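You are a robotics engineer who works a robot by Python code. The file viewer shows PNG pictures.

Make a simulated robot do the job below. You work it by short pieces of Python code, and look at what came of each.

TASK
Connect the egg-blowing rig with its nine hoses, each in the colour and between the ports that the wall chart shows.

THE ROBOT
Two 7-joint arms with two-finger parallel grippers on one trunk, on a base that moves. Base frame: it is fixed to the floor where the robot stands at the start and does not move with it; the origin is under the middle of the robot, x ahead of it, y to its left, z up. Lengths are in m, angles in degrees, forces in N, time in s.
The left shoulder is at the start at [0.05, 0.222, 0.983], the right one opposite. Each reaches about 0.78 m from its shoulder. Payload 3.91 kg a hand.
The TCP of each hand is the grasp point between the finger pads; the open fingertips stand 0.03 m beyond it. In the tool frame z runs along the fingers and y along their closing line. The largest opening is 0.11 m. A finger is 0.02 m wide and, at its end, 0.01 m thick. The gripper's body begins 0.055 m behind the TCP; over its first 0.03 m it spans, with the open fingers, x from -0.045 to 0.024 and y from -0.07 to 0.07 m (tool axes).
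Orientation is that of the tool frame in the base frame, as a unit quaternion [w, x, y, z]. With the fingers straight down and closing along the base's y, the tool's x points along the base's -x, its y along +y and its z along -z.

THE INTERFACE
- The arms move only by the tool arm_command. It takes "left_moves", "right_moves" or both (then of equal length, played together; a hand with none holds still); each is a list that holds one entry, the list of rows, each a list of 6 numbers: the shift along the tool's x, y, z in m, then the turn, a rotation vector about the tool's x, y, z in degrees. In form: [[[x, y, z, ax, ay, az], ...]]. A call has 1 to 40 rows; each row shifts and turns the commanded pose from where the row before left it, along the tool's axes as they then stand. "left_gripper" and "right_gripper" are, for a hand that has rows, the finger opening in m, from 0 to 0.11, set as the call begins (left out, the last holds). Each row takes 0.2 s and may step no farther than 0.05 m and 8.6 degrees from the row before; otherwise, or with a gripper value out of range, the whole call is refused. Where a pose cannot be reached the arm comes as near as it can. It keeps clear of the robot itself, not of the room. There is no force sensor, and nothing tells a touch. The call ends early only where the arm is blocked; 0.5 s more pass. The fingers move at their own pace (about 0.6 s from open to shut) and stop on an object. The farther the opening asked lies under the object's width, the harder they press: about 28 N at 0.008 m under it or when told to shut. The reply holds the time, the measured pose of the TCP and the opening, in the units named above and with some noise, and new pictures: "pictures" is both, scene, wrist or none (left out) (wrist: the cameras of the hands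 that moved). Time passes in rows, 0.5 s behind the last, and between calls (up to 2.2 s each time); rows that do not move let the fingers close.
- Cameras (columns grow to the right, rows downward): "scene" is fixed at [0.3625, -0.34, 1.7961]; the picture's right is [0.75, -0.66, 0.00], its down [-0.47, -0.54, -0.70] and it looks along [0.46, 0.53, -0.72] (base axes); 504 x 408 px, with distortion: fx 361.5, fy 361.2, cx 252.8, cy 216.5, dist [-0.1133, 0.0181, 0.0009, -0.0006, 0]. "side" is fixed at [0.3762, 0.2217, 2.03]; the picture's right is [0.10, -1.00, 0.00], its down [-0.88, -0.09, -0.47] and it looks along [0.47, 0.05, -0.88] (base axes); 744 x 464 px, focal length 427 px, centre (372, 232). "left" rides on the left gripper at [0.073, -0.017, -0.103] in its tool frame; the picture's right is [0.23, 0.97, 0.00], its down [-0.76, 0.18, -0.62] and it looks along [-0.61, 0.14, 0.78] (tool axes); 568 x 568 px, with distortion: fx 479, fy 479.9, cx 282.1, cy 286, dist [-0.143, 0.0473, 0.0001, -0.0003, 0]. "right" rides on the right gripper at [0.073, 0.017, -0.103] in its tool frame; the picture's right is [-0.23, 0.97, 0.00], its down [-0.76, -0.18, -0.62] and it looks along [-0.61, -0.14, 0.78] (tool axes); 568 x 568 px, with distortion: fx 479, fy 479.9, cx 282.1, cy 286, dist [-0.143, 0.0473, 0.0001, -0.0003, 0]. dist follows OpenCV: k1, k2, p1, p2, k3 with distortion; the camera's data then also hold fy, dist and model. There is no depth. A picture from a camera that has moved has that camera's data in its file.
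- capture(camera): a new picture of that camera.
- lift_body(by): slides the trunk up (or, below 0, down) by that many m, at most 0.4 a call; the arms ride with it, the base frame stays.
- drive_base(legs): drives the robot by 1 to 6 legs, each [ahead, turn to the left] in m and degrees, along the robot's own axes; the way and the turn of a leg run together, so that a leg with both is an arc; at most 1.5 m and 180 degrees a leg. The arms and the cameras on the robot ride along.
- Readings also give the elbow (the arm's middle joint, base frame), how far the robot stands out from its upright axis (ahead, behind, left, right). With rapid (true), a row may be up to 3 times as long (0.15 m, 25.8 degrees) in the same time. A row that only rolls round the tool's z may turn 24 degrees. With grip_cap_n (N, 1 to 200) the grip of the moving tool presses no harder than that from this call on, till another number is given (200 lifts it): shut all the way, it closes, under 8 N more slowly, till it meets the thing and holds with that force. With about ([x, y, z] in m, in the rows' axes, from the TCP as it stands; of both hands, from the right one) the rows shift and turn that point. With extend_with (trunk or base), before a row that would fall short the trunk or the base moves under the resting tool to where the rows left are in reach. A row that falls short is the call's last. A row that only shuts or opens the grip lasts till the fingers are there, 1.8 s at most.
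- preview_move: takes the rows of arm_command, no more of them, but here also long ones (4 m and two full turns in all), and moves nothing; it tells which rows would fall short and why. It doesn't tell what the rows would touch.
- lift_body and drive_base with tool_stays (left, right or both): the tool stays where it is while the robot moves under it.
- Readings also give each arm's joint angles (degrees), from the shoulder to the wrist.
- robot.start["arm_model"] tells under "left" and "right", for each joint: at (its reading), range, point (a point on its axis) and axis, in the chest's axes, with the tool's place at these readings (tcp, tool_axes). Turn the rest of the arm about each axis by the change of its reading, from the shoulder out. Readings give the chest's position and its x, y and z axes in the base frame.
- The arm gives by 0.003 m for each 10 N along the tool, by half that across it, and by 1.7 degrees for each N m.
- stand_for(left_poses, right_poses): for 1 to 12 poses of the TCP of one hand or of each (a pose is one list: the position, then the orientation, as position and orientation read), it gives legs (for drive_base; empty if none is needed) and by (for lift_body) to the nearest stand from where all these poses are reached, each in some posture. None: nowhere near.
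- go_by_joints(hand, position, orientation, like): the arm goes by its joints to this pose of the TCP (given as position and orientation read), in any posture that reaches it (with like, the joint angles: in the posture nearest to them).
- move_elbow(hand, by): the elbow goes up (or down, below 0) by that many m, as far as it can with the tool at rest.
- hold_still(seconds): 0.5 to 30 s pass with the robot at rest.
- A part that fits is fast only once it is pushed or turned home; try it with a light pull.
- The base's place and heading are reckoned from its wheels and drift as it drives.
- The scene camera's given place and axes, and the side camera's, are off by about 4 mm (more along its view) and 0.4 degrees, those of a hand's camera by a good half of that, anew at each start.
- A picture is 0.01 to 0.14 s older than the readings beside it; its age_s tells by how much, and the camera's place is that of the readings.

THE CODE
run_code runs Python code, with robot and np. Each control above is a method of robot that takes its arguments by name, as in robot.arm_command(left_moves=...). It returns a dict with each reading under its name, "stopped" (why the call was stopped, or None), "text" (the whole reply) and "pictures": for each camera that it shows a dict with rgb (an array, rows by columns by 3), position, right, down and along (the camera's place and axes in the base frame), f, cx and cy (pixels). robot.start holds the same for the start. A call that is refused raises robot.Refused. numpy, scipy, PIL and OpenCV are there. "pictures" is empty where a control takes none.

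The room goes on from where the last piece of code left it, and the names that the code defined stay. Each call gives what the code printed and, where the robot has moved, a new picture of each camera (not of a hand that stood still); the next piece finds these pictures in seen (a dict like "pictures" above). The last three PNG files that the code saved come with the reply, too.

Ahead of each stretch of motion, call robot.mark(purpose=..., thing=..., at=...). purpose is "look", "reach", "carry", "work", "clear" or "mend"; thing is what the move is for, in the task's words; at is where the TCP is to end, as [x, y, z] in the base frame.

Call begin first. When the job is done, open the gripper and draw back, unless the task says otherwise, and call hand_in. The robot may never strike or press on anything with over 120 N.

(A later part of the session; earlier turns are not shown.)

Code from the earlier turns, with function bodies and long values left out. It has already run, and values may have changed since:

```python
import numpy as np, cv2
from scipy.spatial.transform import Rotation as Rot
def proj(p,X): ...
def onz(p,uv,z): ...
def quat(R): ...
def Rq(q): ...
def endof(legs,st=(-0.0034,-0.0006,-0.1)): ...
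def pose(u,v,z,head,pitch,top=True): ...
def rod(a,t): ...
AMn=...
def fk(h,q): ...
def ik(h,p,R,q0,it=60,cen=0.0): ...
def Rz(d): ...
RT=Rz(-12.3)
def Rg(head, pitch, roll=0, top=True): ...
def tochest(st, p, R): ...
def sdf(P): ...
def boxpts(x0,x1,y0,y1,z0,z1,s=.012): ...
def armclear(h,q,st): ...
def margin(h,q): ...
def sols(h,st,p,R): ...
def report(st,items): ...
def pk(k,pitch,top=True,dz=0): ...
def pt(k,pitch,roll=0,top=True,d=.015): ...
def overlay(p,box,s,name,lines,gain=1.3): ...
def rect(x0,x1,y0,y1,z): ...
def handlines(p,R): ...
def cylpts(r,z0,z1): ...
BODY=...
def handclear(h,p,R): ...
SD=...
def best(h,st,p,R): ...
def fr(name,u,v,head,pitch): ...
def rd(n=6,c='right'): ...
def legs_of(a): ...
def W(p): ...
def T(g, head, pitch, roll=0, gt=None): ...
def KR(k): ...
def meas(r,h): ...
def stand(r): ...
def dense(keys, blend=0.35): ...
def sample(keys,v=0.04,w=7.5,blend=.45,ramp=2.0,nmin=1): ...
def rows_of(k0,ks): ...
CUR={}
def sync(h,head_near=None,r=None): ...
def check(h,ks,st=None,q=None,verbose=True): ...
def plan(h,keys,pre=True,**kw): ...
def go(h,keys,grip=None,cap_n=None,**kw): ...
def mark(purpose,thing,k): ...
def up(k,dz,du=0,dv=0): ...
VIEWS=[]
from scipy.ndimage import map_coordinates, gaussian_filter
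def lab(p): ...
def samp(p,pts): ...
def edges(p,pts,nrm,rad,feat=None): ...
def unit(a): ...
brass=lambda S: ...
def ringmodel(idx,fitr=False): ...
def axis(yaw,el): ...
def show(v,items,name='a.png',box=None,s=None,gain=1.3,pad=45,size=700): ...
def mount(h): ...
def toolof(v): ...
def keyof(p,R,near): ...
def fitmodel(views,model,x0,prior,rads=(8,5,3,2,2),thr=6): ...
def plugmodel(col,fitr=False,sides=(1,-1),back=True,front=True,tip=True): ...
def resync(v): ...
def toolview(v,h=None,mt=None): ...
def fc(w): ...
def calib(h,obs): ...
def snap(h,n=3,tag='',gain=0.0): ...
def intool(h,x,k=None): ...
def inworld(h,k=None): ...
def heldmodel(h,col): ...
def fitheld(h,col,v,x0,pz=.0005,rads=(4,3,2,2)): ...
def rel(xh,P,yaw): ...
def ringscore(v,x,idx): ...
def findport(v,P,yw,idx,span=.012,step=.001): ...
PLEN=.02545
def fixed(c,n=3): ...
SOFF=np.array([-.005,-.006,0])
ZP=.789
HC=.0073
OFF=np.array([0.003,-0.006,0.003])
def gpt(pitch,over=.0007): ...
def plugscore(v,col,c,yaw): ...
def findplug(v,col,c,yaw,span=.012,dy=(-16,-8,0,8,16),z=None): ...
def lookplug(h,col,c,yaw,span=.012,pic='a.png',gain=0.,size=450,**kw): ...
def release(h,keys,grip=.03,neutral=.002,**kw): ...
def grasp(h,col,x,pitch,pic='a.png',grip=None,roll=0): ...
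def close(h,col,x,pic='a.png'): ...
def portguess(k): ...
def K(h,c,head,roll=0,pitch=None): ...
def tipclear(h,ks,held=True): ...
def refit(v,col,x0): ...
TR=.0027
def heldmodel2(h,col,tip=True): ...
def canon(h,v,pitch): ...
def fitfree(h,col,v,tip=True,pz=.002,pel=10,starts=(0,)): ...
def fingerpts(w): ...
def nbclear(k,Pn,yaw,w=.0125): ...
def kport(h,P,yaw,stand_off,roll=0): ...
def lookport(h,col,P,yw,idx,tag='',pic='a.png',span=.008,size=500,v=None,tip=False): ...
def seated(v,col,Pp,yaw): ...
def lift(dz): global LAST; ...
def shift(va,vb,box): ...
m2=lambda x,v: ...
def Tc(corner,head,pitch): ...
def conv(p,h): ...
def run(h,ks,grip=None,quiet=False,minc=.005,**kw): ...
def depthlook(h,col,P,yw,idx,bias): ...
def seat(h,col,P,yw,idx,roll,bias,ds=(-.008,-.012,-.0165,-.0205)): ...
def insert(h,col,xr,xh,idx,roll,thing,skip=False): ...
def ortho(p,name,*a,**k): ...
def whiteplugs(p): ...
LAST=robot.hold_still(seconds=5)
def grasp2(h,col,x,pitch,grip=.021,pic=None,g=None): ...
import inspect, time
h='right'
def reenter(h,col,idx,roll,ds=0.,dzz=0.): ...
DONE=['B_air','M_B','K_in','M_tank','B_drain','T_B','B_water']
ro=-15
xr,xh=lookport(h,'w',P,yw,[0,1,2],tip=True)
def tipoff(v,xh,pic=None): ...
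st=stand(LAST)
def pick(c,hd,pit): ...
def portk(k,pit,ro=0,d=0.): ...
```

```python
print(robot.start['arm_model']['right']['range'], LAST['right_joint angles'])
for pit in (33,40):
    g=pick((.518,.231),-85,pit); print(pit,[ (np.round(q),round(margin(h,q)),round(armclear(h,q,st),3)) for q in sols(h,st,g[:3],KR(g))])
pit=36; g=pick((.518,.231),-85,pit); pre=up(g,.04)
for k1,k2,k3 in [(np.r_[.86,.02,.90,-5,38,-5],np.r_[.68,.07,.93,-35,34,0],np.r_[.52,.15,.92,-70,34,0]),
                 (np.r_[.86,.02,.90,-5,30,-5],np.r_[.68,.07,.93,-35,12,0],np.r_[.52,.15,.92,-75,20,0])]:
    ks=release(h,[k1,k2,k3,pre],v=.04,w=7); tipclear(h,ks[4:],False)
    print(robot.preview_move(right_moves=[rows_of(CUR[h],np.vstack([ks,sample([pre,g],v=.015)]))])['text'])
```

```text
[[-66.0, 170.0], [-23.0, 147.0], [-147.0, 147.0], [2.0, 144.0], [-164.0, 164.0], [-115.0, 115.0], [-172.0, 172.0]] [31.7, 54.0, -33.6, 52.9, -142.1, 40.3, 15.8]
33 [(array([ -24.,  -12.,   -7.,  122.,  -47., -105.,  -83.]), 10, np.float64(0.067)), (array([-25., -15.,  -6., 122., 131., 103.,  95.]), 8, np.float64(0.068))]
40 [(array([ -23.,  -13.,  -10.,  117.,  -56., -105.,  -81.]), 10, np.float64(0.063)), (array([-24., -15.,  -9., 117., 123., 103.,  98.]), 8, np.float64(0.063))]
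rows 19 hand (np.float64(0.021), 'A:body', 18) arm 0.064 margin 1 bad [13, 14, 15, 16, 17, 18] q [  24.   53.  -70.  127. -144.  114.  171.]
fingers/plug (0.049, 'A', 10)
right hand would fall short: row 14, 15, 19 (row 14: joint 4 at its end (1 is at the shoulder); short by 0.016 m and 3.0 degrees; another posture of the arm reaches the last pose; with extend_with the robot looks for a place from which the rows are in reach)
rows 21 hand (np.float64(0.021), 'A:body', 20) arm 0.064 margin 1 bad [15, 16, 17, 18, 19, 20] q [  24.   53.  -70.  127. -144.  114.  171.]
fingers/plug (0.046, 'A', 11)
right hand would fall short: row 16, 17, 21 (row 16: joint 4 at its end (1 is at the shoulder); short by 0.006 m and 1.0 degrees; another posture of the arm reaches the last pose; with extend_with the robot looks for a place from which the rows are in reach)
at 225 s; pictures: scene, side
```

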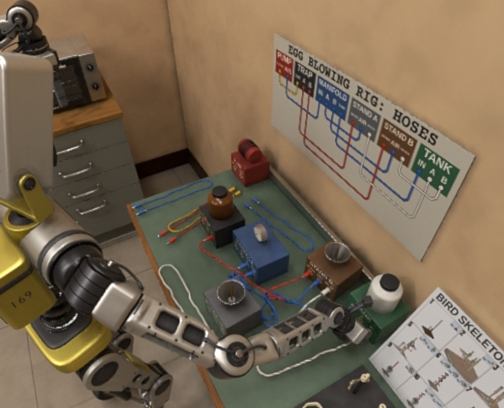

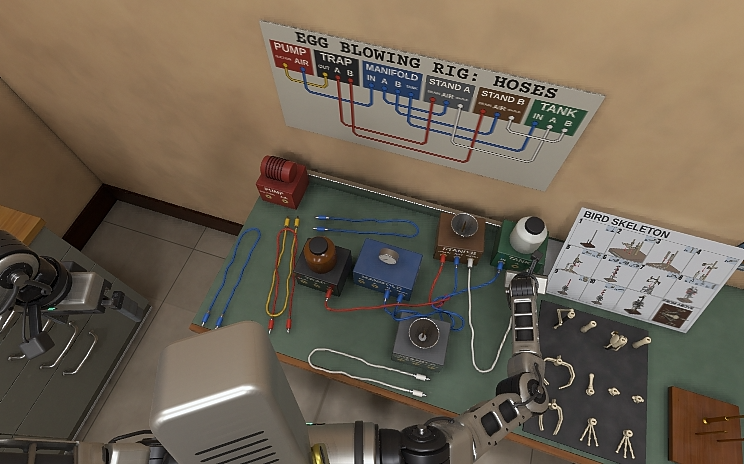

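```python
print(SD, {k:v for k,v in LAST.items() if 'stand' in k or 'out' in k})
def bestb(hh,st,k,ok=None):
    pc,Rc_=tochest(st,k[:3],KR(k)); b=(-9,None)
    if np.linalg.norm(pc-0.19*Rc_[:,2]-AMn[hh]['pt'][1])>0.585: return b
    for s in SD[hh]:
        q,o=ik(hh,pc,Rc_,s,30,0.3)
        sg=-1 if hh=='right' else 1
        if o and q[5]>0 and sg*q[4]>-30:
            m_=margin(hh,q)
            if armclear(hh,q,st)<0.015: m_=min(m_,0)
            if m_>b[0]: b=(m_,q)
    return b
t0=time.time()
items={'wF2':pick((.518,.231),-85,36),'K_A':portk('K_A',36),'A_w':portk('A_water',36,0,.028),'w1a':pick((.56,.12),-70,36),'w1b':pick((.7,.08),-30,36)}
for s in [(.23,.41,19),(.17,.39,19),(.11,.37,19),(.05,.35,19),(.23,.41,0),(.14,.42,-20),(.23,.41,-20),(.23,.41,-40),(.23,.41,-60),(.28,.36,-40),(.28,.33,-60),(.3,.3,-50),(.27,.29,-70)]:
    s4=s+(1.2,); print(s,' | '.join(hh[0]+': '+' '.join('%s %3.0f'%(n,bestb(hh,s4,k)[0]) for n,k in items.items()) for hh in ('left','right')))
print(time.time()-t0)
```

```text
{'left': [[60, 40, -80, 80, -110, 55, 0], [70, 55, -100, 80, -75, 85, -130], [70, 5, -100, 85, -135, 70, 90]], 'right': [[60, 30, -70, 60, -120, 50, 0], [70, 55, -100, 90, -73, 86, -130], [78, 10, -105, 85, -137, 69, 94]]} {"right joints allow a turn about the tool's z of": [180.0, -210.0], 'stands out': [0.549, 0.293, 0.507, 0.648]}
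(0.23, 0.41, 19) l: wF2  -9 K_A  -9 A_w  -9 w1a  -9 w1b  -9 | r: wF2  17 K_A  53 A_w  -9 w1a  10 w1b  -9
(0.17, 0.39, 19) l: wF2  -9 K_A  -9 A_w  -9 w1a  -9 w1b  -9 | r: wF2   6 K_A  16 A_w  -9 w1a  14 w1b   7
(0.11, 0.37, 19) l: wF2  -9 K_A  -9 A_w  -9 w1a  -9 w1b  -9 | r: wF2   1 K_A  -9 A_w  -9 w1a  20 w1b  15
(0.05, 0.35, 19) l: wF2  -9 K_A  -9 A_w  -9 w1a  -9 w1b  -9 | r: wF2   9 K_A  -9 A_w   2 w1a  24 w1b  23
(0.23, 0.41, 0) l: wF2  -9 K_A  -9 A_w  -9 w1a  -9 w1b  -9 | r: wF2   5 K_A  -9 A_w  -9 w1a  15 w1b   7
(0.14, 0.42, -20) l: wF2  -9 K_A  -9 A_w  -9 w1a  -9 w1b  -9 | r: wF2  16 K_A  -9 A_w   9 w1a  29 w1b  30
(0.23, 0.41, -20) l: wF2  -9 K_A  -9 A_w  -9 w1a  -9 w1b  -9 | r: wF2   6 K_A  -9 A_w  -9 w1a  21 w1b  16
(0.23, 0.41, -40) l: wF2  -9 K_A  -9 A_w  -9 w1a  -9 w1b  -9 | r: wF2  10 K_A  -9 A_w   7 w1a  24 w1b  24
(0.23, 0.41, -60) l: wF2  -9 K_A  -9 A_w  -9 w1a  -9 w1b  -9 | r: wF2  -9 K_A  -9 A_w  18 w1a   5 w1b  -9
(0.28, 0.36, -40) l: wF2  -9 K_A  -9 A_w  -9 w1a  -9 w1b  -9 | r: wF2   5 K_A  -9 A_w   1 w1a  20 w1b  18
(0.28, 0.33, -60) l: wF2  -9 K_A  -9 A_w  -9 w1a  -9 w1b  -9 | r: wF2  -9 K_A  -9 A_w   7 w1a   5 w1b   3
(0.3, 0.3, -50) l: wF2  -9 K_A  -9 A_w  -9 w1a  -9 w1b  -9 | r: wF2  -9 K_A  -9 A_w   2 w1a   8 w1b  13
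(0.27, 0.29, -70) l: wF2  -9 K_A  -9 A_w  -9 w1a  -9 w1b  -9 | r: wF2  -9 K_A  -9 A_w   8 w1a  -9 w1b  -9
2.170839548110962
at 225 s; pictures: none, as the robot has not moved
```

```python
def bestb(hh,st,k):
    pc,Rc_=tochest(st,k[:3],KR(k)); b=(-9,None)
    if np.linalg.norm(pc-0.19*Rc_[:,2]-AMn[hh]['pt'][1])>0.585: return b
    for s in SD[hh]:
        q,o=ik(hh,pc,Rc_,s,30,0.3)
        if o and q[5]>0 and q[4]<40:
            m_=margin(hh,q)
            if armclear(hh,q,st)<0.015: m_=min(m_,0)
            if m_>b[0]: b=(m_,q)
    return b
for s in [(.23,.41,19),(.11,.37,19),(.05,.35,19),(.23,.41,0),(.14,.42,-20),(.23,.41,-20),(.23,.41,-40),(.23,.41,-60),(.28,.36,-40),(.28,.33,-60),(.3,.3,-50),(.27,.29,-70),(.30,.27,-40),(.31,.2,-30)]:
    s4=s+(1.2,); print(s,' | '.join(hh[0]+': '+' '.join('%s %3.0f'%(n,bestb(hh,s4,k)[0]) for n,k in items.items()) for hh in ('left','right')))
for s,hh,n in [((.23,.41,19,1.2),'right','wF2'),((.14,.42,-20,1.2),'right','wF2'),((.14,.42,-20,1.2),'left','wF2'),((.14,.42,-20,1.2),'left','A_w'),((.28,.33,-60,1.2),'left','K_A')]:
    print(s,hh,n,bestb(hh,s,items[n]))
```

```text
(0.23, 0.41, 19) l: wF2  11 K_A  -9 A_w  -9 w1a  -9 w1b  -9 | r: wF2  17 K_A  53 A_w  -9 w1a  10 w1b  -9
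(0.11, 0.37, 19) l: wF2   7 K_A  -9 A_w  -9 w1a  -9 w1b  -9 | r: wF2   1 K_A  -9 A_w  -9 w1a  20 w1b  15
(0.05, 0.35, 19) l: wF2  -9 K_A  -9 A_w  -9 w1a  -9 w1b  -9 | r: wF2   9 K_A  -9 A_w   2 w1a  24 w1b  23
(0.23, 0.41, 0) l: wF2  27 K_A  -9 A_w  -9 w1a   3 w1b  -9 | r: wF2   5 K_A  -9 A_w  -9 w1a  15 w1b   7
(0.14, 0.42, -20) l: wF2  31 K_A  -9 A_w  16 w1a  24 w1b  -9 | r: wF2  16 K_A  -9 A_w   9 w1a  29 w1b  30
(0.23, 0.41, -20) l: wF2  12 K_A  -9 A_w  11 w1a  17 w1b   1 | r: wF2   6 K_A  -9 A_w  -9 w1a  21 w1b  16
(0.23, 0.41, -40) l: wF2  -9 K_A  -9 A_w  15 w1a   7 w1b  25 | r: wF2  10 K_A  -9 A_w   7 w1a  24 w1b  24
(0.23, 0.41, -60) l: wF2  -9 K_A  -9 A_w   7 w1a  -9 w1b  17 | r: wF2  -9 K_A  -9 A_w  18 w1a   5 w1b  -9
(0.28, 0.36, -40) l: wF2  -9 K_A  -9 A_w   7 w1a   1 w1b  18 | r: wF2   5 K_A  -9 A_w   1 w1a  20 w1b  18
(0.28, 0.33, -60) l: wF2   2 K_A  34 A_w   8 w1a  -9 w1b   8 | r: wF2  -9 K_A  -9 A_w   7 w1a   5 w1b   3
(0.3, 0.3, -50) l: wF2   1 K_A  33 A_w   9 w1a  -9 w1b   8 | r: wF2  -9 K_A  -9 A_w   2 w1a   8 w1b  13
(0.27, 0.29, -70) l: wF2  -9 K_A  28 A_w   4 w1a  -9 w1b   1 | r: wF2  -9 K_A  -9 A_w   8 w1a  -9 w1b  -9
(0.3, 0.27, -40) l: wF2   3 K_A  35 A_w   6 w1a  -9 w1b   8 | r: wF2  -9 K_A  -9 A_w   3 w1a  10 w1b  17
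(0.31, 0.2, -30) l: wF2   4 K_A  32 A_w   3 w1a  -9 w1b   2 | r: wF2  -9 K_A  -9 A_w   7 w1a   5 w1b  16
(0.23, 0.41, 19, 1.2) right wF2 (np.float64(17.00613676083745), array([  73.9186,   35.6326, -129.9939,  123.7952, -116.8699,   92.9085, -154.9503]))
(0.14, 0.42, -20, 1.2) right wF2 (np.float64(16.17178441838155), array([  68.2796,   -0.5668, -110.2303,   77.1973, -125.4526,   98.8282,  152.6864]))
(0.14, 0.42, -20, 1.2) left wF2 (np.float64(30.922581446706175), array([  63.3562,   23.1068, -103.0476,   95.3311, -133.0774,   36.411 ,   24.3505]))
(0.14, 0.42, -20, 1.2) left A_w (np.float64(15.578642686127777), array([  68.5193,   -7.4214, -106.0588,   77.536 , -141.3391,   89.7797,  118.6909]))
(0.28, 0.33, -60, 1.2) left K_A (np.float64(33.80735515073732), array([  74.1817,   40.6938, -104.0148,   62.7289, -130.1926,   64.3016,  101.3491]))
at 225 s; pictures: none, as the robot has not moved
```

```python
t0=time.time(); res=[]
for u in (.22,.26,.30):
  for v_ in (.05,.12,.19,.26,.33,.40):
    for hd in (10,-10,-25,-40,-55,-70):
      for z in (1.22,):
        s4=(u,v_,hd,z)
        for hh in ('left','right'):
            a=bestb(hh,s4,items['K_A'])
            if a[0]<8: continue
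            for pit in (33,45):
                b=bestb(hh,s4,pick((.518,.231),-85,pit))
                if b[0]>3: res.append((round(min(a[0],b[0])),hh,s4,pit,np.round(b[1]),np.round(a[1])))
for r_ in sorted(res,key=lambda r:-r[0])[:25]: print(r_)
print(time.time()-t0)
```

```text
(26, 'left', (0.26, 0.05, -10, 1.22), 45, array([  17.,   82.,  -82.,  118.,  -48.,   12., -105.]), array([  70.,    5., -102.,   41., -130.,   46.,   68.]))
(22, 'left', (0.22, 0.12, -25, 1.22), 45, array([ -25.,   80.,  -43.,  122., -119.,    1.,  -30.]), array([  72.,   12., -107.,   35., -121.,   45.,   71.]))
(22, 'left', (0.3, 0.05, -10, 1.22), 45, array([   8.,   84.,  -80.,  122.,  -33.,    7., -124.]), array([  74.,   11., -109.,   59., -134.,   51.,   83.]))
(19, 'left', (0.26, 0.05, -10, 1.22), 33, array([  26.,   82.,  -87.,  125., -121.,   20.,  -30.]), array([  70.,    5., -102.,   41., -130.,   46.,   68.]))
(19, 'right', (0.3, 0.26, 10, 1.22), 33, array([  69.,   -4., -124.,  102., -103.,   93., -150.]), array([  70.,   48., -102.,   78., -138.,   40.,   70.]))
(18, 'right', (0.26, 0.33, 10, 1.22), 33, array([  73.,   10., -128.,  110., -108.,   90., -154.]), array([  70.,   48., -102.,   62., -120.,   30.,   48.]))
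(18, 'left', (0.3, 0.12, -10, 1.22), 45, array([   4.,   73.,  -71.,  126., -136.,   13.,  -22.]), array([  70.,   -3., -104.,   40., -132.,   52.,   76.]))
(18, 'right', (0.3, 0.33, 10, 1.22), 33, array([  70.,    8., -129.,  114., -109.,   92., -147.]), array([  70.,   55., -104.,   75., -131.,   33.,   61.]))
(17, 'right', (0.26, 0.33, 10, 1.22), 45, array([  71.,    2., -130.,  100., -100.,   97., -155.]), array([  70.,   48., -102.,   62., -120.,   30.,   48.]))
(17, 'right', (0.3, 0.33, 10, 1.22), 45, array([  68.,   -0., -130.,  104., -100.,   98., -148.]), array([  70.,   55., -104.,   75., -131.,   33.,   61.]))
(16, 'left', (0.26, 0.12, -25, 1.22), 45, array([ -50.,   73.,  -21.,  125., -132.,    5.,  -26.]), array([  74.,   19., -108.,   54., -131.,   52.,   85.]))
(16, 'left', (0.26, 0.19, -25, 1.22), 45, array([ -35.,   56.,  -27.,  128., -141.,   25.,  -23.]), array([  70.,    1., -102.,   29., -127.,   50.,   75.]))
(15, 'left', (0.22, 0.05, -25, 1.22), 33, array([  57.,   93., -128.,  124., -149.,    4.,    2.]), array([  73.,   27., -106.,   53., -129.,   45.,   77.]))
(15, 'left', (0.22, 0.33, -55, 1.22), 45, array([ -49.,   17.,   -1.,  129., -148.,   37.,  -31.]), array([  69.,   19., -101.,   20., -119.,   50.,   76.]))
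(15, 'right', (0.26, 0.26, 10, 1.22), 33, array([  72.,   -1., -124.,   98., -102.,   92., -157.]), array([  71.,   41., -103.,   64., -128.,   36.,   60.]))
(15, 'right', (0.26, 0.4, 10, 1.22), 33, array([  73.,   23., -132.,  119., -117.,   90., -155.]), array([  53.,   51.,  -70.,   54., -116.,   35.,   21.]))
(15, 'left', (0.3, 0.05, -10, 1.22), 33, array([  28.,   84.,  -97.,  129., -144.,   16.,  -11.]), array([  74.,   11., -109.,   59., -134.,   51.,   83.]))
(15, 'right', (0.3, 0.4, 10, 1.22), 33, array([  69.,   21., -132.,  123., -119.,   92., -148.]), array([  68.,   60., -102.,   69., -118.,   26.,   43.]))
(14, 'left', (0.22, 0.4, -70, 1.22), 45, array([ -49.,   -3.,    9.,  129., -150.,   41.,  -37.]), array([  68.,   33.,  -99.,   23., -117.,   51.,   80.]))
(14, 'left', (0.26, 0.26, -40, 1.22), 45, array([ -50.,   28.,  -10.,  130., -146.,   34.,  -34.]), array([  72.,   15., -106.,   39., -126.,   54.,   87.]))
(14, 'right', (0.26, 0.4, 10, 1.22), 45, array([  71.,   14., -133.,  111., -108.,   96., -154.]), array([  53.,   51.,  -70.,   54., -116.,   35.,   21.]))
(14, 'left', (0.3, 0.19, -25, 1.22), 45, array([ -47.,   47.,  -21.,  130., -143.,   28.,  -33.]), array([  73.,    8., -109.,   49., -130.,   56.,   90.]))
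(13, 'right', (0.3, 0.4, 10, 1.22), 45, array([  68.,   12., -134.,  114., -109.,   98., -146.]), array([  68.,   60., -102.,   69., -118.,   26.,   43.]))
(12, 'left', (0.26, 0.12, -25, 1.22), 33, array([ -45.,   70.,  -21.,  132., -151.,   27.,   -6.]), array([  74.,   19., -108.,   54., -131.,   52.,   85.]))
(12, 'right', (0.26, 0.26, 10, 1.22), 45, array([  68.,   -9., -126.,   86.,  -96.,  101., -160.]), array([  71.,   41., -103.,   64., -128.,   36.,   60.]))
5.02393102645874
at 225 s; pictures: none, as the robot has not moved
```

```python
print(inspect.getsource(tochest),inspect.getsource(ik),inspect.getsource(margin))
def qpose(h,q,st):
    P,R,pts,axs=fk(h,q); B=Rz(st[2]); return B@P+[st[0],st[1],st[3]],B@R
def flipq(q): q=np.array(q,float).copy(); q[4]=(q[4]+360)%360-180; q[5]*=-1; q[6]=(q[6]+360)%360-180; return q
def allsols(h,st,k,flip=False):
    pc,Rc_=tochest(st,k[:3],KR(k)); out=[]
    for s in SD[h]+[[30,54,-34,53,-142,40,16],[40,50,-70,110,-130,90,170]]:
        q,o=ik(h,pc,Rc_,flipq(s) if flip else s,50,0.3)
        if o and not any(np.abs(q-p).max()<8 for p in out): out.append(q)
    return [(np.round(q),round(margin(h,q)),round(armclear(h,q,st),3)) for q in out]
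st=stand(LAST)
g=pick((.518,.231),-85,36)
for nm,k,s in [('pre',up(g,.14),st),('g',g,st),('w1a',items['w1a'],st),('w1b',items['w1b'],st),('KA',portk('K_A',36),st),('Aw',items['A_w'],(.14,.42,-20,1.2)),('Aw',items['A_w'],(.10,.40,0,1.2)),('Aw',items['A_w'],(.14,.42,-20,1.1))]:
    print(nm,allsols(h,s,k,True))
```

```text
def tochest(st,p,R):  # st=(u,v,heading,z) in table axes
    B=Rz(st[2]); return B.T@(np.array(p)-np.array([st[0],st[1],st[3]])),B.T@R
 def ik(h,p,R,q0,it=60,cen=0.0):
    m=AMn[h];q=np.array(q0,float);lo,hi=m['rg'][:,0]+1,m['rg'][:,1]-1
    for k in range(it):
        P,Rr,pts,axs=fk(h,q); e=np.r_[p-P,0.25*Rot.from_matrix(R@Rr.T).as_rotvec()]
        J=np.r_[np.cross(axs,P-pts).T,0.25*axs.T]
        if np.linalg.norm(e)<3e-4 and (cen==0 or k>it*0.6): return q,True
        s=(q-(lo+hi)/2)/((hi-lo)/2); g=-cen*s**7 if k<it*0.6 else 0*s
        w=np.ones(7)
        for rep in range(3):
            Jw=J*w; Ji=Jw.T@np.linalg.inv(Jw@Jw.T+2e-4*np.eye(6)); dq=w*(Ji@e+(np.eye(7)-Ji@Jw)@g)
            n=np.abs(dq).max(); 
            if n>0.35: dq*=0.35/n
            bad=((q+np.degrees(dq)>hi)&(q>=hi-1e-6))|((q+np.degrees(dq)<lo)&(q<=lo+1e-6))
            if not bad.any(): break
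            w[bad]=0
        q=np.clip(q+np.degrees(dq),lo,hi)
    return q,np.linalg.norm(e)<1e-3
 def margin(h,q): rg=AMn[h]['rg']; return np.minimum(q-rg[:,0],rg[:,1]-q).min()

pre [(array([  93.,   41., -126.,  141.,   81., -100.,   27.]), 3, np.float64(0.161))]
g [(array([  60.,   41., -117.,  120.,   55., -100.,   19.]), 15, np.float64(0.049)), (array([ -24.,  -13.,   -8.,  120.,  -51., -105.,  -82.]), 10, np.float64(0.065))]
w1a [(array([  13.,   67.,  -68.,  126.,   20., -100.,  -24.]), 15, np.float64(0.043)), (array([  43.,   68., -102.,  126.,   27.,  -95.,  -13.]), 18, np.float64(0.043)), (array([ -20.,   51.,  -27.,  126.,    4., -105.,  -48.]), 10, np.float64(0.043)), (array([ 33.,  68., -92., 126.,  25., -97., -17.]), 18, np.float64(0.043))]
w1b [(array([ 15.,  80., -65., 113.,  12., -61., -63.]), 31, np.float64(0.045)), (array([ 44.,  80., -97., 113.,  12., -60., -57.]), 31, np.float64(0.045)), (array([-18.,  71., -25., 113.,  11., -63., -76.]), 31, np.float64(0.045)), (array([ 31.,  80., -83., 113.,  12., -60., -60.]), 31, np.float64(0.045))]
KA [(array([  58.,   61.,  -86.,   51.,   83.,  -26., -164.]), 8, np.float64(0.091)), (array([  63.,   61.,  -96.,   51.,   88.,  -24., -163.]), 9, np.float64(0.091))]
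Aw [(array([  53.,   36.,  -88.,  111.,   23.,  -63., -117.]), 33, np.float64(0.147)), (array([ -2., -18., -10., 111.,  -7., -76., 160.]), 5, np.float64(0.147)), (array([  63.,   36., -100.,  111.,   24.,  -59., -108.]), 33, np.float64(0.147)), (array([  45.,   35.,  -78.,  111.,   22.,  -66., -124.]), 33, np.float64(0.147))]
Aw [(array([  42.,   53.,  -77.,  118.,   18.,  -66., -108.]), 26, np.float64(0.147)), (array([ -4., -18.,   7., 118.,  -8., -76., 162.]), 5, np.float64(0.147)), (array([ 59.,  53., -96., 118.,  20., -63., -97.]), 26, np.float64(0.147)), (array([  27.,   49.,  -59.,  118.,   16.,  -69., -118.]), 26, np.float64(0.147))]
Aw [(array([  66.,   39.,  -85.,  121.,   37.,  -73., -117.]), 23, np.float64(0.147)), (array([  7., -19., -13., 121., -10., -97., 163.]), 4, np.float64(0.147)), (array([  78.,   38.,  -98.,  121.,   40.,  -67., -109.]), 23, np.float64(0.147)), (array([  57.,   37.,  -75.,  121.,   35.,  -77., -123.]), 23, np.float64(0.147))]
at 225 s; pictures: none, as the robot has not moved
```

```python
def camarm(h,q):
    P,R,pts,axs=fk(h,q); sg=-1 if h=='left' else 1
    cam=P+R@(np.array([.073,.017*sg,-.103])+np.array([.61,.14*sg,-.78])*.012); S=np.linspace(pts[3],pts[5],30)[:-6]; return np.linalg.norm(S-cam,axis=1).min()
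def jpath(h,q0,q1,st,n=15,verbose=True):
    out=[]
    for t in np.linspace(0,1,n):
        q=np.array(q0)*(1-t)+np.array(q1)*t; p,R=qpose(h,q,st); D,N=sdf(fingerpts(.03)@R.T+p-OFF)
        out.append((np.round(p,3),round(float(handclear(h,p-OFF,R)[0]),3),round(float(D.min()),3),round(armclear(h,q,st),3),np.round(R[:,2],2)))
    if verbose:
        for o in out: print(o)
    return out
for q in [[60,41,-117,120,55,-100,19],[74,36,-130,124,63,-93,25],[-24,-13,-8,120,-51,-105,-82],LAST['left_joint angles']]: print(q,camarm('right',np.array(q,float)),qpose('right',np.array(q,float),st)[0], Rz(st[2])@fk('right',np.array(q,float))[2][3]+[st[0],st[1],st[3]])
kA=np.r_[.80,.02,.97,-5,40,0]; ks=release(h,[np.r_[.87,.01,.91,-3,39,-8],kA],v=.04,w=7); qA=check(h,ks)
for kB in [np.r_[.66,.04,.97,-30,36,0],np.r_[.62,.05,.95,-45,30,0]]:
    S_=allsols(h,st,kB,True); print(S_)
    jpath(h,qA,S_[0][0],st,9)
```

```text
[60, 41, -117, 120, 55, -100, 19] 0.0781421193123867 [0.5118 0.24   0.8108] [0.5987 0.1116 1.0949]
[74, 36, -130, 124, 63, -93, 25] 0.0894086829673244 [0.5122 0.2407 0.8327] [0.6268 0.1419 1.1397]
[-24, -13, -8, 120, -51, -105, -82] 0.10219295084233551 [0.5094 0.2398 0.8104] [0.2327 0.2497 0.9485]
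[1.4, 132.5, 40.9, 96.7, -36.6, 114.7, -144.7] 0.07230946599040462 [0.586  0.2226 1.3772] [0.4287 0.0215 1.432 ]
rows 9 hand (np.float64(0.028), 'sheet:body', 0) arm 0.095 margin 24 bad [] q [  17.  101.  -47.  104. -129.   30.   63.]
rows 9 hand (np.float64(0.028), 'sheet:body', 0) arm 0.095 margin 24 bad [] q [  17.  101.  -47.  104. -129.   30.   63.]
[(array([ 33., 111., -69., 134.,  33., -55., -73.]), 10, np.float64(0.186)), (array([ 70., 110., -98., 134.,  35., -63., -86.]), 10, np.float64(0.186)), (array([  5., 118., -50., 134.,  29., -48., -58.]), 10, np.float64(0.186)), (array([ 42., 110., -77., 134.,  34., -57., -76.]), 10, np.float64(0.186))]
(array([0.8 , 0.02, 0.97]), 0.097, 0.085, np.float64(0.188), array([ 0.64, -0.06, -0.77]))
(array([0.782, 0.08 , 0.971]), 0.129, 0.133, np.float64(0.198), array([ 0.61,  0.21, -0.77]))
(array([0.774, 0.125, 0.99 ]), 0.126, 0.121, np.float64(0.2), array([ 0.63,  0.4 , -0.67]))
(array([0.774, 0.148, 1.016]), 0.124, 0.133, np.float64(0.194), array([ 0.7 ,  0.47, -0.54]))
(array([0.778, 0.147, 1.037]), 0.132, 0.154, np.float64(0.19), array([ 0.79,  0.43, -0.43]))
(array([0.778, 0.126, 1.043]), 0.138, 0.167, np.float64(0.187), array([ 0.87,  0.28, -0.41]))
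(array([0.764, 0.095, 1.03 ]), 0.138, 0.167, np.float64(0.186), array([ 0.87,  0.07, -0.48]))
(array([0.728, 0.063, 1.003]), 0.133, 0.139, np.float64(0.185), array([ 0.76, -0.14, -0.63]))
(array([0.667, 0.042, 0.973]), 0.12, 0.136, np.float64(0.186), array([ 0.53, -0.29, -0.8 ]))
[(array([ 29., 109., -67., 137.,  40., -65., -60.]), 7, np.float64(0.171)), (array([ 64., 107., -96., 137.,  39., -72., -69.]), 7, np.float64(0.171)), (array([ -1., 116., -46., 137.,  38., -56., -48.]), 7, np.float64(0.171)), (array([ 38., 108., -75., 137.,  40., -67., -62.]), 7, np.float64(0.171))]
(array([0.8 , 0.02, 0.97]), 0.097, 0.085, np.float64(0.188), array([ 0.64, -0.06, -0.77]))
(array([0.781, 0.087, 0.97 ]), 0.132, 0.128, np.float64(0.198), array([ 0.61,  0.23, -0.76]))
(array([0.773, 0.136, 0.991]), 0.118, 0.121, np.float64(0.193), array([ 0.63,  0.43, -0.64]))
(array([0.774, 0.159, 1.018]), 0.12, 0.135, np.float64(0.185), array([ 0.72,  0.49, -0.49]))
(array([0.778, 0.154, 1.036]), 0.125, 0.153, np.float64(0.179), array([ 0.82,  0.41, -0.4 ]))
(array([0.775, 0.128, 1.035]), 0.129, 0.161, np.float64(0.174), array([ 0.89,  0.22, -0.41]))
(array([0.752, 0.093, 1.014]), 0.126, 0.158, np.float64(0.172), array([ 0.85, -0.01, -0.52]))
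(array([0.701, 0.062, 0.982]), 0.117, 0.137, np.float64(0.172), array([ 0.68, -0.23, -0.7 ]))
(array([0.624, 0.045, 0.955]), 0.111, 0.131, np.float64(0.174), array([ 0.36, -0.37, -0.86]))
at 225 s; pictures: none, as the robot has not moved
```

```python
kB=np.r_[.66,.05,.94,-35,34,0]; S_=allsols(h,st,kB,True); print(S_); qB=S_[1][0]
pit=34; g=pick((.518,.231),-85,pit); pre=up(g,.035)
ks2=sample([kB,np.r_[.585,.09,.895,-58,pit,0],np.r_[.522,.165,.86,-80,pit,0],pre],v=.04,w=7)
q=qB
for k in list(ks2)+[g]: q=check(h,[k],st,q)
print('back')
ks3=sample([g,up(g,.025,0,-.02),np.r_[.53,.12,.85,-80,pit,0],np.r_[.61,.06,.87,-50,pit,0],np.r_[.76,.03,.88,-15,pit,0],portk('K_A',pit,0,.028),portk('K_A',pit,0,0)],v=.06,w=10)
for k in ks3: q=check(h,[k],st,q)
```

```text
[(array([ 29., 104., -67., 132.,  33., -61., -67.]), 12, np.float64(0.155)), (array([ 64., 103., -98., 132.,  33., -65., -75.]), 12, np.float64(0.155)), (array([ -6., 112., -41., 132.,  31., -54., -54.]), 12, np.float64(0.155)), (array([ 40., 103., -77., 132.,  33., -62., -70.]), 12, np.float64(0.155))]
rows 1 hand (np.float64(0.092), 'Acyl:body', 0) arm 0.147 margin 11 bad [] q [ 62. 102. -97. 133.  32. -67. -72.]
rows 1 hand (np.float64(0.08), 'Acyl:body', 0) arm 0.135 margin 9 bad [] q [ 60. 100. -98. 135.  30. -72. -63.]
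rows 1 hand (np.float64(0.068), 'Acyl:body', 0) arm 0.121 margin 8 bad [] q [ 57.  96. -99. 136.  29. -78. -53.]
rows 1 hand (np.float64(0.056), 'Acyl:body', 0) arm 0.108 margin 7 bad [] q [ 54.  91. -99. 137.  28. -85. -43.]
rows 1 hand (np.float64(0.043), 'A:body', 0) arm 0.097 margin 6 bad [] q [ 52.  86. -99. 138.  30. -91. -33.]
rows 1 hand (np.float64(0.031), 'A:body', 0) arm 0.088 margin 6 bad [] q [ 50.  79. -99. 138.  32. -97. -23.]
rows 1 hand (np.float64(0.023), 'A:body', 0) arm 0.082 margin 7 bad [] q [  48.   73.  -99.  137.   36. -102.  -12.]
rows 1 hand (np.float64(0.021), 'A:body', 0) arm 0.079 margin 9 bad [] q [  48.   65. -100.  135.   41. -106.   -2.]
rows 1 hand (np.float64(0.021), 'A:body', 0) arm 0.079 margin 7 bad [] q [  50.   56. -102.  132.   46. -108.    7.]
rows 1 hand (np.float64(0.021), 'A:body', 0) arm 0.076 margin 7 bad [] q [  54.   49. -105.  129.   51. -108.   13.]
rows 1 hand (np.float64(0.021), 'A:body', 0) arm 0.075 margin 9 bad [] q [  58.   46. -109.  128.   54. -106.   16.]
rows 1 hand (np.float64(0.02), 'A:body', 0) arm 0.053 margin 14 bad [] q [  56.   44. -113.  121.   51. -101.   16.]
back
rows 1 hand (np.float64(0.021), 'A:body', 0) arm 0.063 margin 14 bad [] q [  59.   46. -114.  125.   52. -101.   16.]
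rows 1 hand (np.float64(0.02), 'A:body', 0) arm 0.070 margin 14 bad [] q [  61.   55. -116.  130.   49. -100.   11.]
rows 1 hand (np.float64(0.015), 'A:body', 0) arm 0.066 margin 11 bad [] q [  61.   68. -117.  133.   40.  -96.   -0.]
rows 1 hand (np.float64(0.016), 'A:body', 0) arm 0.072 margin 11 bad [] q [  61.   79. -116.  133.   32.  -91.  -16.]
rows 1 hand (np.float64(0.032), 'A:body', 0) arm 0.078 margin 11 bad [] q [  59.   85. -112.  133.   27.  -85.  -29.]
rows 1 hand (np.float64(0.047), 'A:body', 0) arm 0.086 margin 13 bad [] q [  57.   89. -108.  131.   24.  -78.  -42.]
rows 1 hand (np.float64(0.06), 'A:body', 0) arm 0.093 margin 17 bad [] q [  57.   92. -105.  127.   23.  -69.  -54.]
rows 1 hand (np.float64(0.071), 'A:body', 0) arm 0.100 margin 23 bad [] q [  56.   93. -101.  121.   24.  -59.  -66.]
rows 1 hand (np.float64(0.084), 'A:body', 0) arm 0.113 margin 30 bad [] q [ 56.  93. -97. 114.  28. -50. -79.]
rows 1 hand (np.float64(0.081), 'bones:body', 0) arm 0.128 margin 40 bad [] q [ 56.  90. -94. 104.  36. -40. -96.]
rows 1 hand (np.float64(0.071), 'bones:body', 0) arm 0.129 margin 54 bad [] q [  57.   83.  -92.   90.   47.  -33. -114.]
rows 1 hand (np.float64(0.072), 'bones:body', 0) arm 0.106 margin 36 bad [] q [  60.   73.  -93.   73.   64.  -28. -136.]
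rows 1 hand (np.float64(0.037), 'Kcyl:cam', 0) arm 0.099 margin 13 bad [] q [  61.   64.  -93.   57.   82.  -26. -159.]
rows 1 hand (np.float64(0.02), 'Kcyl:cam', 0) arm 0.096 margin 5 bad [] q [  61.   60.  -90.   49.   88.  -28. -167.]
at 225 s; pictures: none, as the robot has not moved
```

```python
for pit_ in (34,38):
  for ro_ in (-10,0,10): print(pit_,ro_,allsols(h,st,portk('K_A',pit_,ro_),True)[:1])
kA=np.r_[.82,.02,.94,-5,40,0]; ks=release(h,[np.r_[.875,.008,.905,-3,39,-9],kA],v=.04,w=7)
t=robot.preview_move(right_moves=[rows_of(CUR[h],ks)])['text']; print(t); assert t.startswith('every')
mark('clear','white hose plug in tank B',kA)
r=run(h,ks,grip=.028)
qA=LAST['right_joint angles']; o=jpath(h,qA,qB,stand(LAST),9)
```

```text
34 -10 [(array([  62.,   59.,  -93.,   53.,   65.,  -32., -148.]), 24, np.float64(0.094))]
34 0 [(array([  57.,   60.,  -83.,   49.,   84.,  -30., -167.]), 5, np.float64(0.093))]
34 10 []
38 -10 [(array([  61.,   61.,  -92.,   56.,   56.,  -28., -140.]), 32, np.float64(0.105))]
38 0 [(array([  58.,   62.,  -89.,   53.,   81.,  -23., -160.]), 12, np.float64(0.089))]
38 10 [(array([  72.,   60., -118.,   46.,  -32.,   16.,  -24.]), 29, np.float64(0.063))]
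rows 8 hand (np.float64(0.028), 'sheet:body', 0) arm 0.095 margin 24 bad [] q [  15.   93.  -44.   97. -130.   31.   58.]
every row is in reach
t=226.9 err mm [ 0.6 -0.3 -0.4] deg [-0.25 -0.11  0.19] w=0.0284 q=[-4.6, 93.6, -25.4, 96.7, -130.3, 30.2, 60.3] zc=1.2215 stop=None
(array([0.82, 0.02, 0.94]), 0.074, 0.079, np.float64(0.158), array([ 0.64, -0.06, -0.77]))
(array([0.806, 0.089, 0.948]), 0.122, 0.128, np.float64(0.172), array([ 0.63,  0.23, -0.74]))
(array([0.8  , 0.138, 0.975]), 0.115, 0.128, np.float64(0.177), array([ 0.66,  0.43, -0.61]))
(array([0.801, 0.16 , 1.008]), 0.115, 0.141, np.float64(0.171), array([ 0.75,  0.49, -0.45]))
(array([0.804, 0.153, 1.031]), 0.126, 0.152, np.float64(0.165), array([ 0.85,  0.41, -0.33]))
(array([0.8  , 0.126, 1.034]), 0.133, 0.153, np.float64(0.161), array([ 0.92,  0.22, -0.32]))
(array([0.779, 0.091, 1.014]), 0.128, 0.162, np.float64(0.157), array([ 0.9 , -0.01, -0.43]))
(array([0.731, 0.063, 0.977]), 0.114, 0.127, np.float64(0.155), array([ 0.75, -0.21, -0.63]))
(array([0.657, 0.055, 0.939]), 0.093, 0.114, np.float64(0.154), array([ 0.46, -0.31, -0.83]))
at 227 s; pictures: scene, right, side
```

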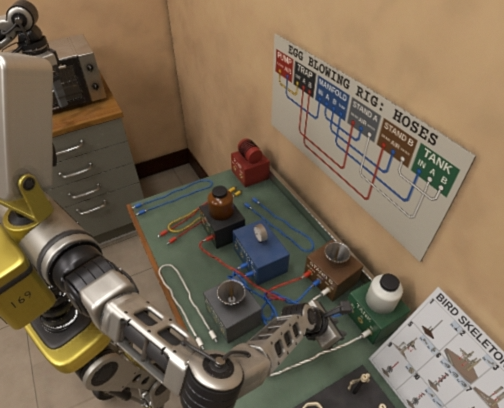

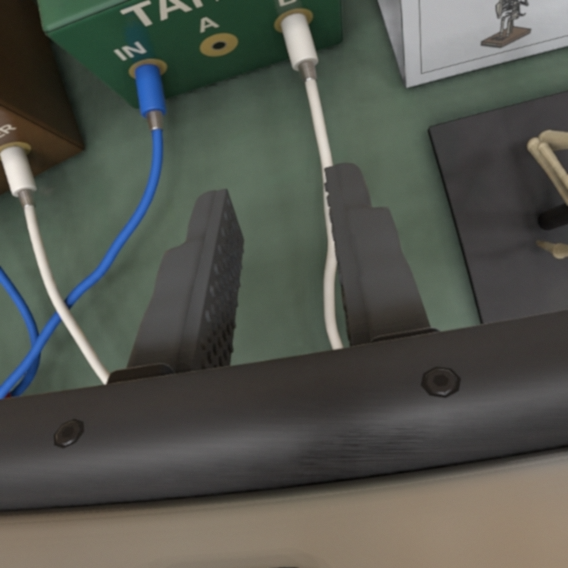

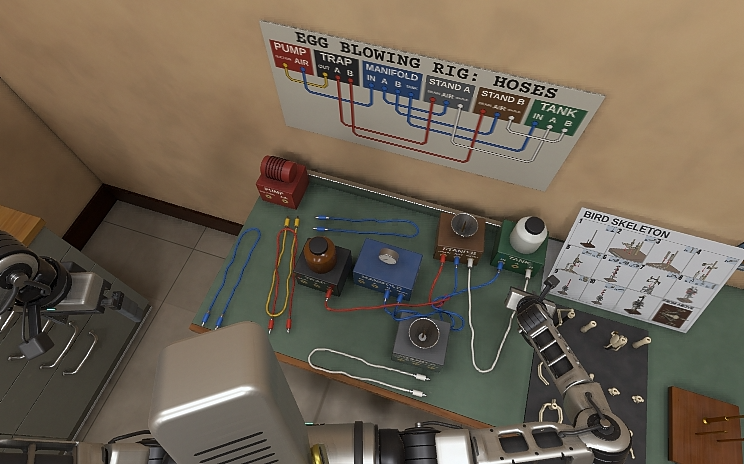

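```python
def gojoints(h,k,like):
    global LAST
    R=RT@KR(k); qq=quat(R); assert np.abs(Rq(qq)-R).max()<1e-4
    r=robot.go_by_joints(hand=h,position=[float(a) for a in RT@k[:3]],orientation=[float(a) for a in qq],like=[float(a) for a in like]); LAST=r; CUR[h]=np.array(k,float)
    p,R=meas(r,h); print('t',r['time'],'err',np.round((p-k[:3])*1e3,1),np.round(np.degrees(Rot.from_matrix(R@KR(k).T).as_rotvec()),1),r[h+'_joint angles'],r['stopped'],r['chest position'])
    return r
pit=35; g=pick((.518,.231),-85,pit); pre=up(g,.035)
mark('reach','plug of the second white hose',g)
r=gojoints(h,kB,qB)
ks=plan(h,[np.r_[.585,.09,.893,-58,pit,0],np.r_[.522,.165,.858,-80,pit,0],pre,g],v=.04,w=7)
```

```text
t 231.1 err [-0.8 -0.1  0.1] [ 0.  -0.2 -0.2] [54.7, 103.2, -89.5, 131.8, 33.2, -64.4, -73.3] None [0.3105, 0.353, 1.2185]
rows 11 hand (np.float64(0.019), 'A:body', 6) arm 0.052 margin 4 bad [] q [  55.   44. -110.  121.   51. -103.   15.]
preview: every row is in reach
at 231 s; pictures: scene, right, side
```

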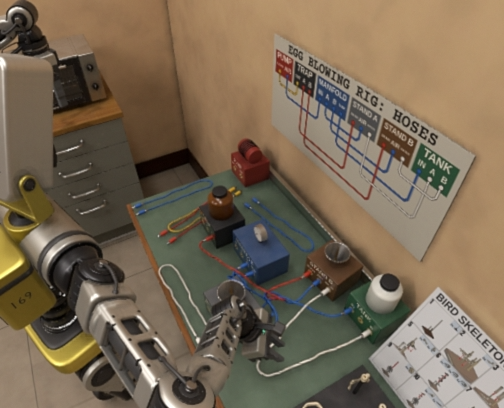

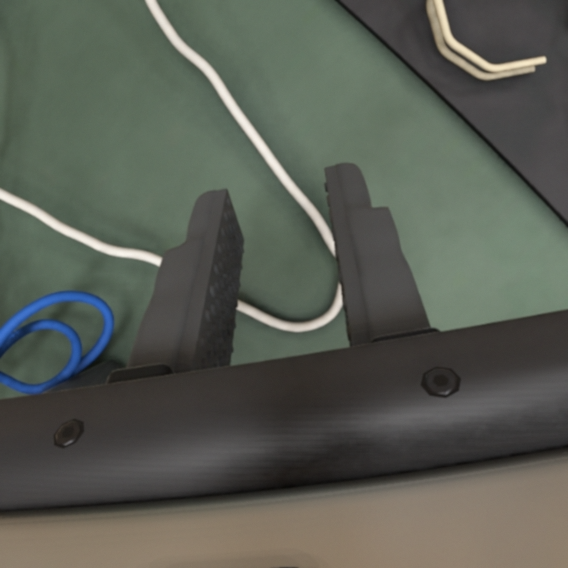

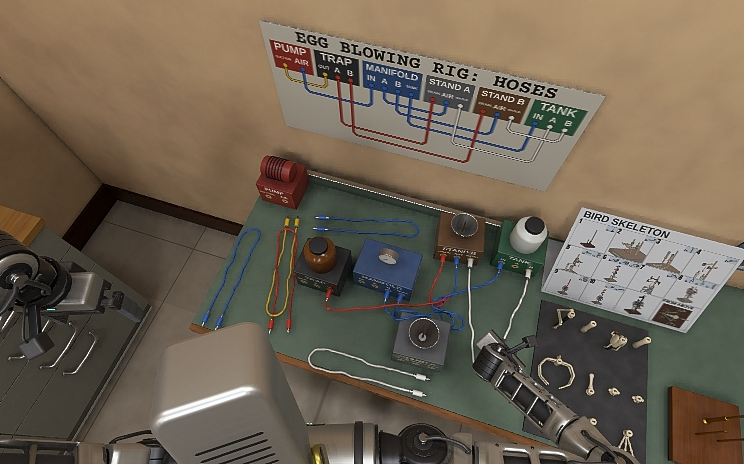

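```python
pre=up(g,.035,-.006)
ks=plan(h,[np.r_[.575,.085,.893,-58,pit,0],np.r_[.512,.16,.858,-80,pit,0],pre],v=.035,w=6)
t=robot.preview_move(right_moves=[rows_of(CUR[h],ks)])['text']; assert t.startswith('every')
r=run(h,ks)
c=np.array([.518,.231,ZP])+SOFF
x=lookplug(h,'w',c,-85,gain=.7)
```

```text
rows 12 hand (np.float64(0.027), 'A:body', 7) arm 0.075 margin 4 bad [] q [  57.   45. -109.  128.   55. -108.   18.]
preview: every row is in reach
t=233.9 err mm [ 1.   1.2 -0.9] deg [-0.43 -0.23 -0.21] w=0.0284 q=[52.5, 45.9, -104.2, 126.9, 52.0, -110.3, 15.6] zc=1.2231 stop=None
plug [  0.5169   0.2285   0.7915 -87.6115] r 6.77 (0.04, 52, 52) above corner -24.0 err [ 0.7  0.3 -0.8 -0.2  0.4  0.2]
at 234 s; pictures: scene, right, side, a.png
```

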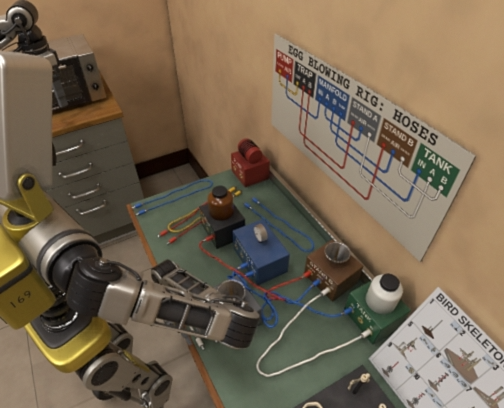

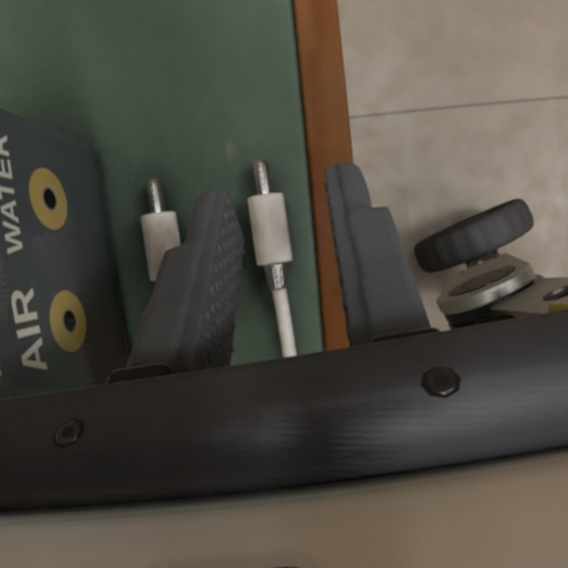

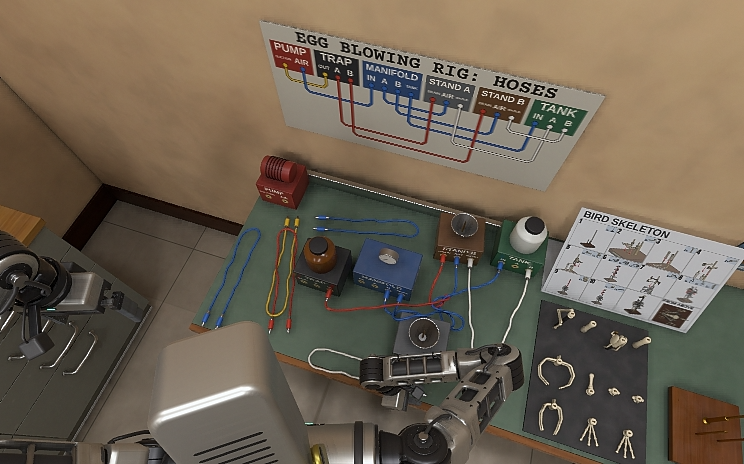

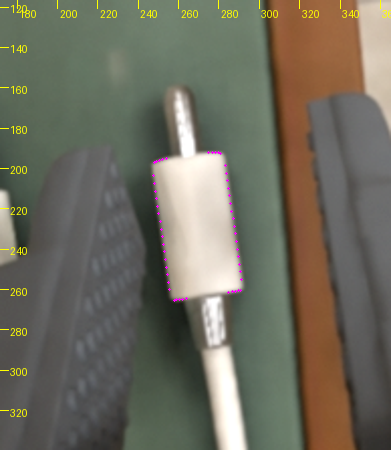

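```python
v=VIEWS[-1]; P,yw=portguess('A_water'); xa,e=findport(v,P,yw,[0,1]); print(P,xa,e)
g=T(x[:3],x[3],pit); print(handclear(h,g[:3]-OFF,KR(g)), BODY.min(0),BODY.max(0))
print([np.round(onz(v,np.array(px,float),.785),4) for px in [(298,50),(322,340),(340,20),(352,160)]])
ks=sample([CUR[h],up(g,.012),g],v=.018,w=4,blend=.3); print(robot.preview_move(right_moves=[rows_of(CUR[h],ks)])['text'])
```

```text
[0.5857 0.2109 0.8235] [0.5863 0.2112 0.8238 2.9422] (0.05, 80, 80)
(np.float64(0.013626073870664298), 'A:body') [-0.046 -0.055 -0.15 ] [ 0.041  0.055 -0.03 ]
[array([0.4995, 0.1597, 0.785 ]), array([0.5017, 0.273 , 0.785 ]), array([0.4821, 0.1502, 0.785 ]), array([0.4834, 0.2052, 0.785 ])]
every row is in reach
at 234 s; pictures: scene, side
```

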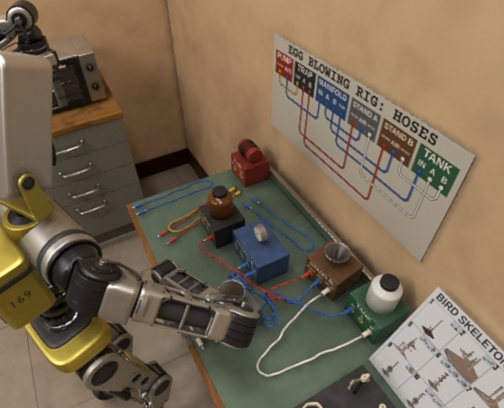

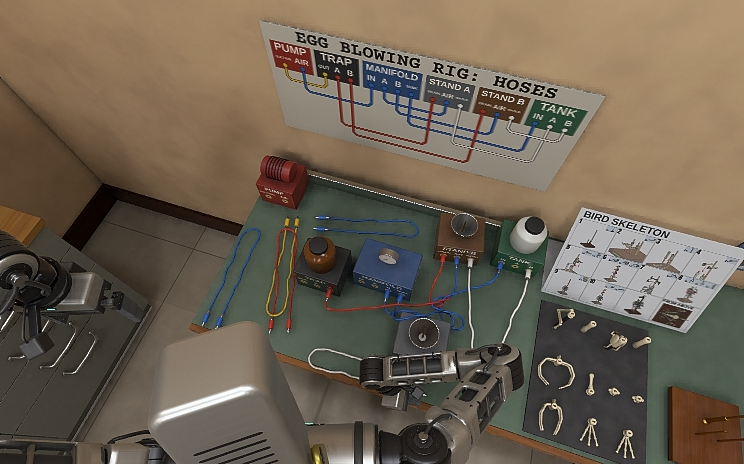

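```python
def grasp3(h,col,x,pitch,grip=.025,pic='a.png',zmax=None,roll=0):
    x=np.array(x,float); x[2]=np.clip(x[2],ZP-.001,ZP+.0015) if zmax is None else zmax
    g=T(x[:3],x[3],pitch,roll); ks=sample([CUR[h],up(g,.012),g],v=.018,w=4,blend=.3); check(h,ks[-2:])
    t=robot.preview_move(**{h+'_moves':[rows_of(CUR[h],ks)]})['text']; assert t.startswith('every'),t
    run(h,ks,grip=grip)
    for i in range(2):
        x=lookplug(h,col,x[:3],x[3],span=.004,dy=(0,),pic=pic,z=x[2]); ez=VIEWS[-1]['err'][2]
        hc=x[2]-(CUR[h][:3]+KR(CUR[h])@[-.01,0,.03])[2]
        if ez>.003: print('BLOCKED?'); return x,False
        if hc>.0052 or i: break
        run(h,[up(CUR[h],max(hc-HC,-.004))])
    close(h,col,x,pic); return x,True
x,ok=grasp3(h,'w',x,pit)
```

```text
rows 2 hand (np.float64(0.014), 'A:body', 0) arm 0.050 margin 11 bad [] q [  56.   43. -111.  119.   54. -102.   17.]
t=235.0 err mm [-0.3  1.6  0.7] deg [-0.06  0.13  0.08] w=0.0252 q=[53.3, 43.6, -107.4, 119.4, 52.3, -103.9, 15.2] zc=1.2228 stop=None
plug [  0.5166   0.2273   0.7885 -87.8398] r 6.83 (0.06, 52, 52) above corner 6.0 err [ 0.6  1.   1.6  0.1  0.  -0.1]
t=235.6 err mm [-0.4  1.7  0.7] deg [0.05 0.09 0.19] w=0.0122 q=[53.3, 43.6, -107.4, 119.5, 52.2, -103.9, 15.2] zc=1.2228 stop=None
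held (array([-0.0003,  0.0002,  0.0292]), array([ 0.8184, -0.0212,  0.5743])) (0.21, 32, 32) [-0.2  0.1  0.3  1.2 -0.1]
at 236 s; pictures: scene, right, side, a.png
```

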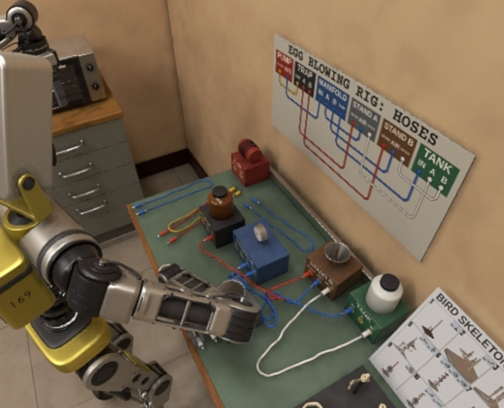

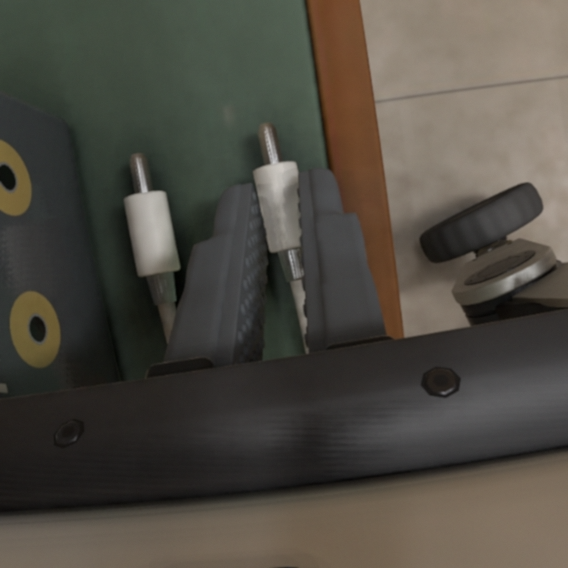

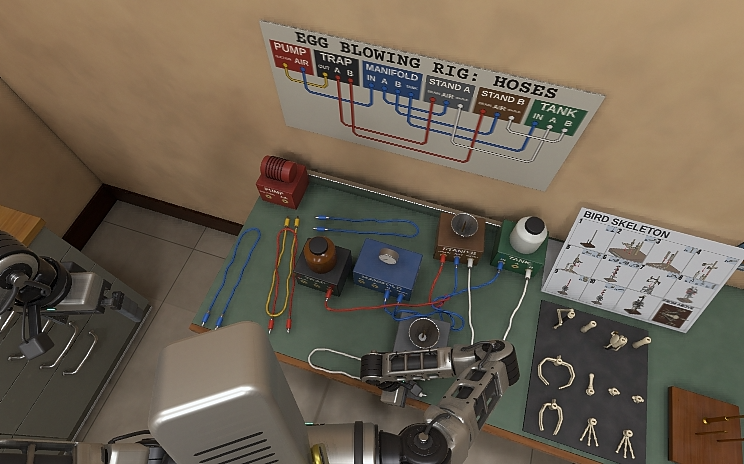

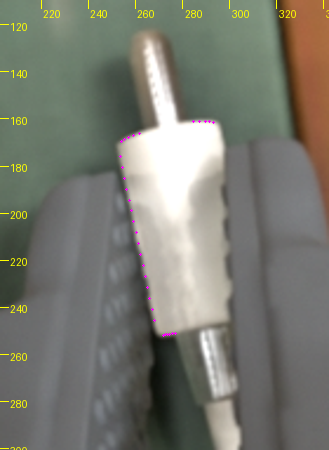

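```python
P,yw=portguess('K_A'); ro=-10; kp=kport(h,P,yw,.014,ro)
x0=inworld(h)
k1=K(h,[.517,.205,.803],-88); k2=K(h,[.525,.10,.812],-84); k3=K(h,[.56,.04,.825],-70); k4=K(h,[.64,.015,.845],-45)
ks=plan(h,[k1,k2,k3,k4],v=.03,w=5.5); tipclear(h,ks)
t=robot.preview_move(right_moves=[rows_of(CUR[h],ks)])['text']; assert t.startswith('every')
mark('carry','white hose plug to tank A',kp)
r=run(h,ks)
ps=fixed('side'); ortho(ps,'a.png',u0=.38,u1=1.05,v0=-.2,v1=.65,s=1200,z=.789)
```

```text
rows 14 hand (np.float64(0.014), 'A:body', 0) arm 0.053 margin 13 bad [] q [ 43.  96. -95. 125.  20. -64. -51.]
preview: every row is in reach
fingers/plug (0.05, 'A', 0)
t=238.8 err mm [ 1.2 -1.9 -0.1] deg [ 0.37 -0.03  0.18] w=0.0122 q=[59.0, 96.6, -109.7, 124.9, 20.0, -63.5, -53.6] zc=1.2228 stop=None
at 239 s; pictures: scene, right, side, a.png
```

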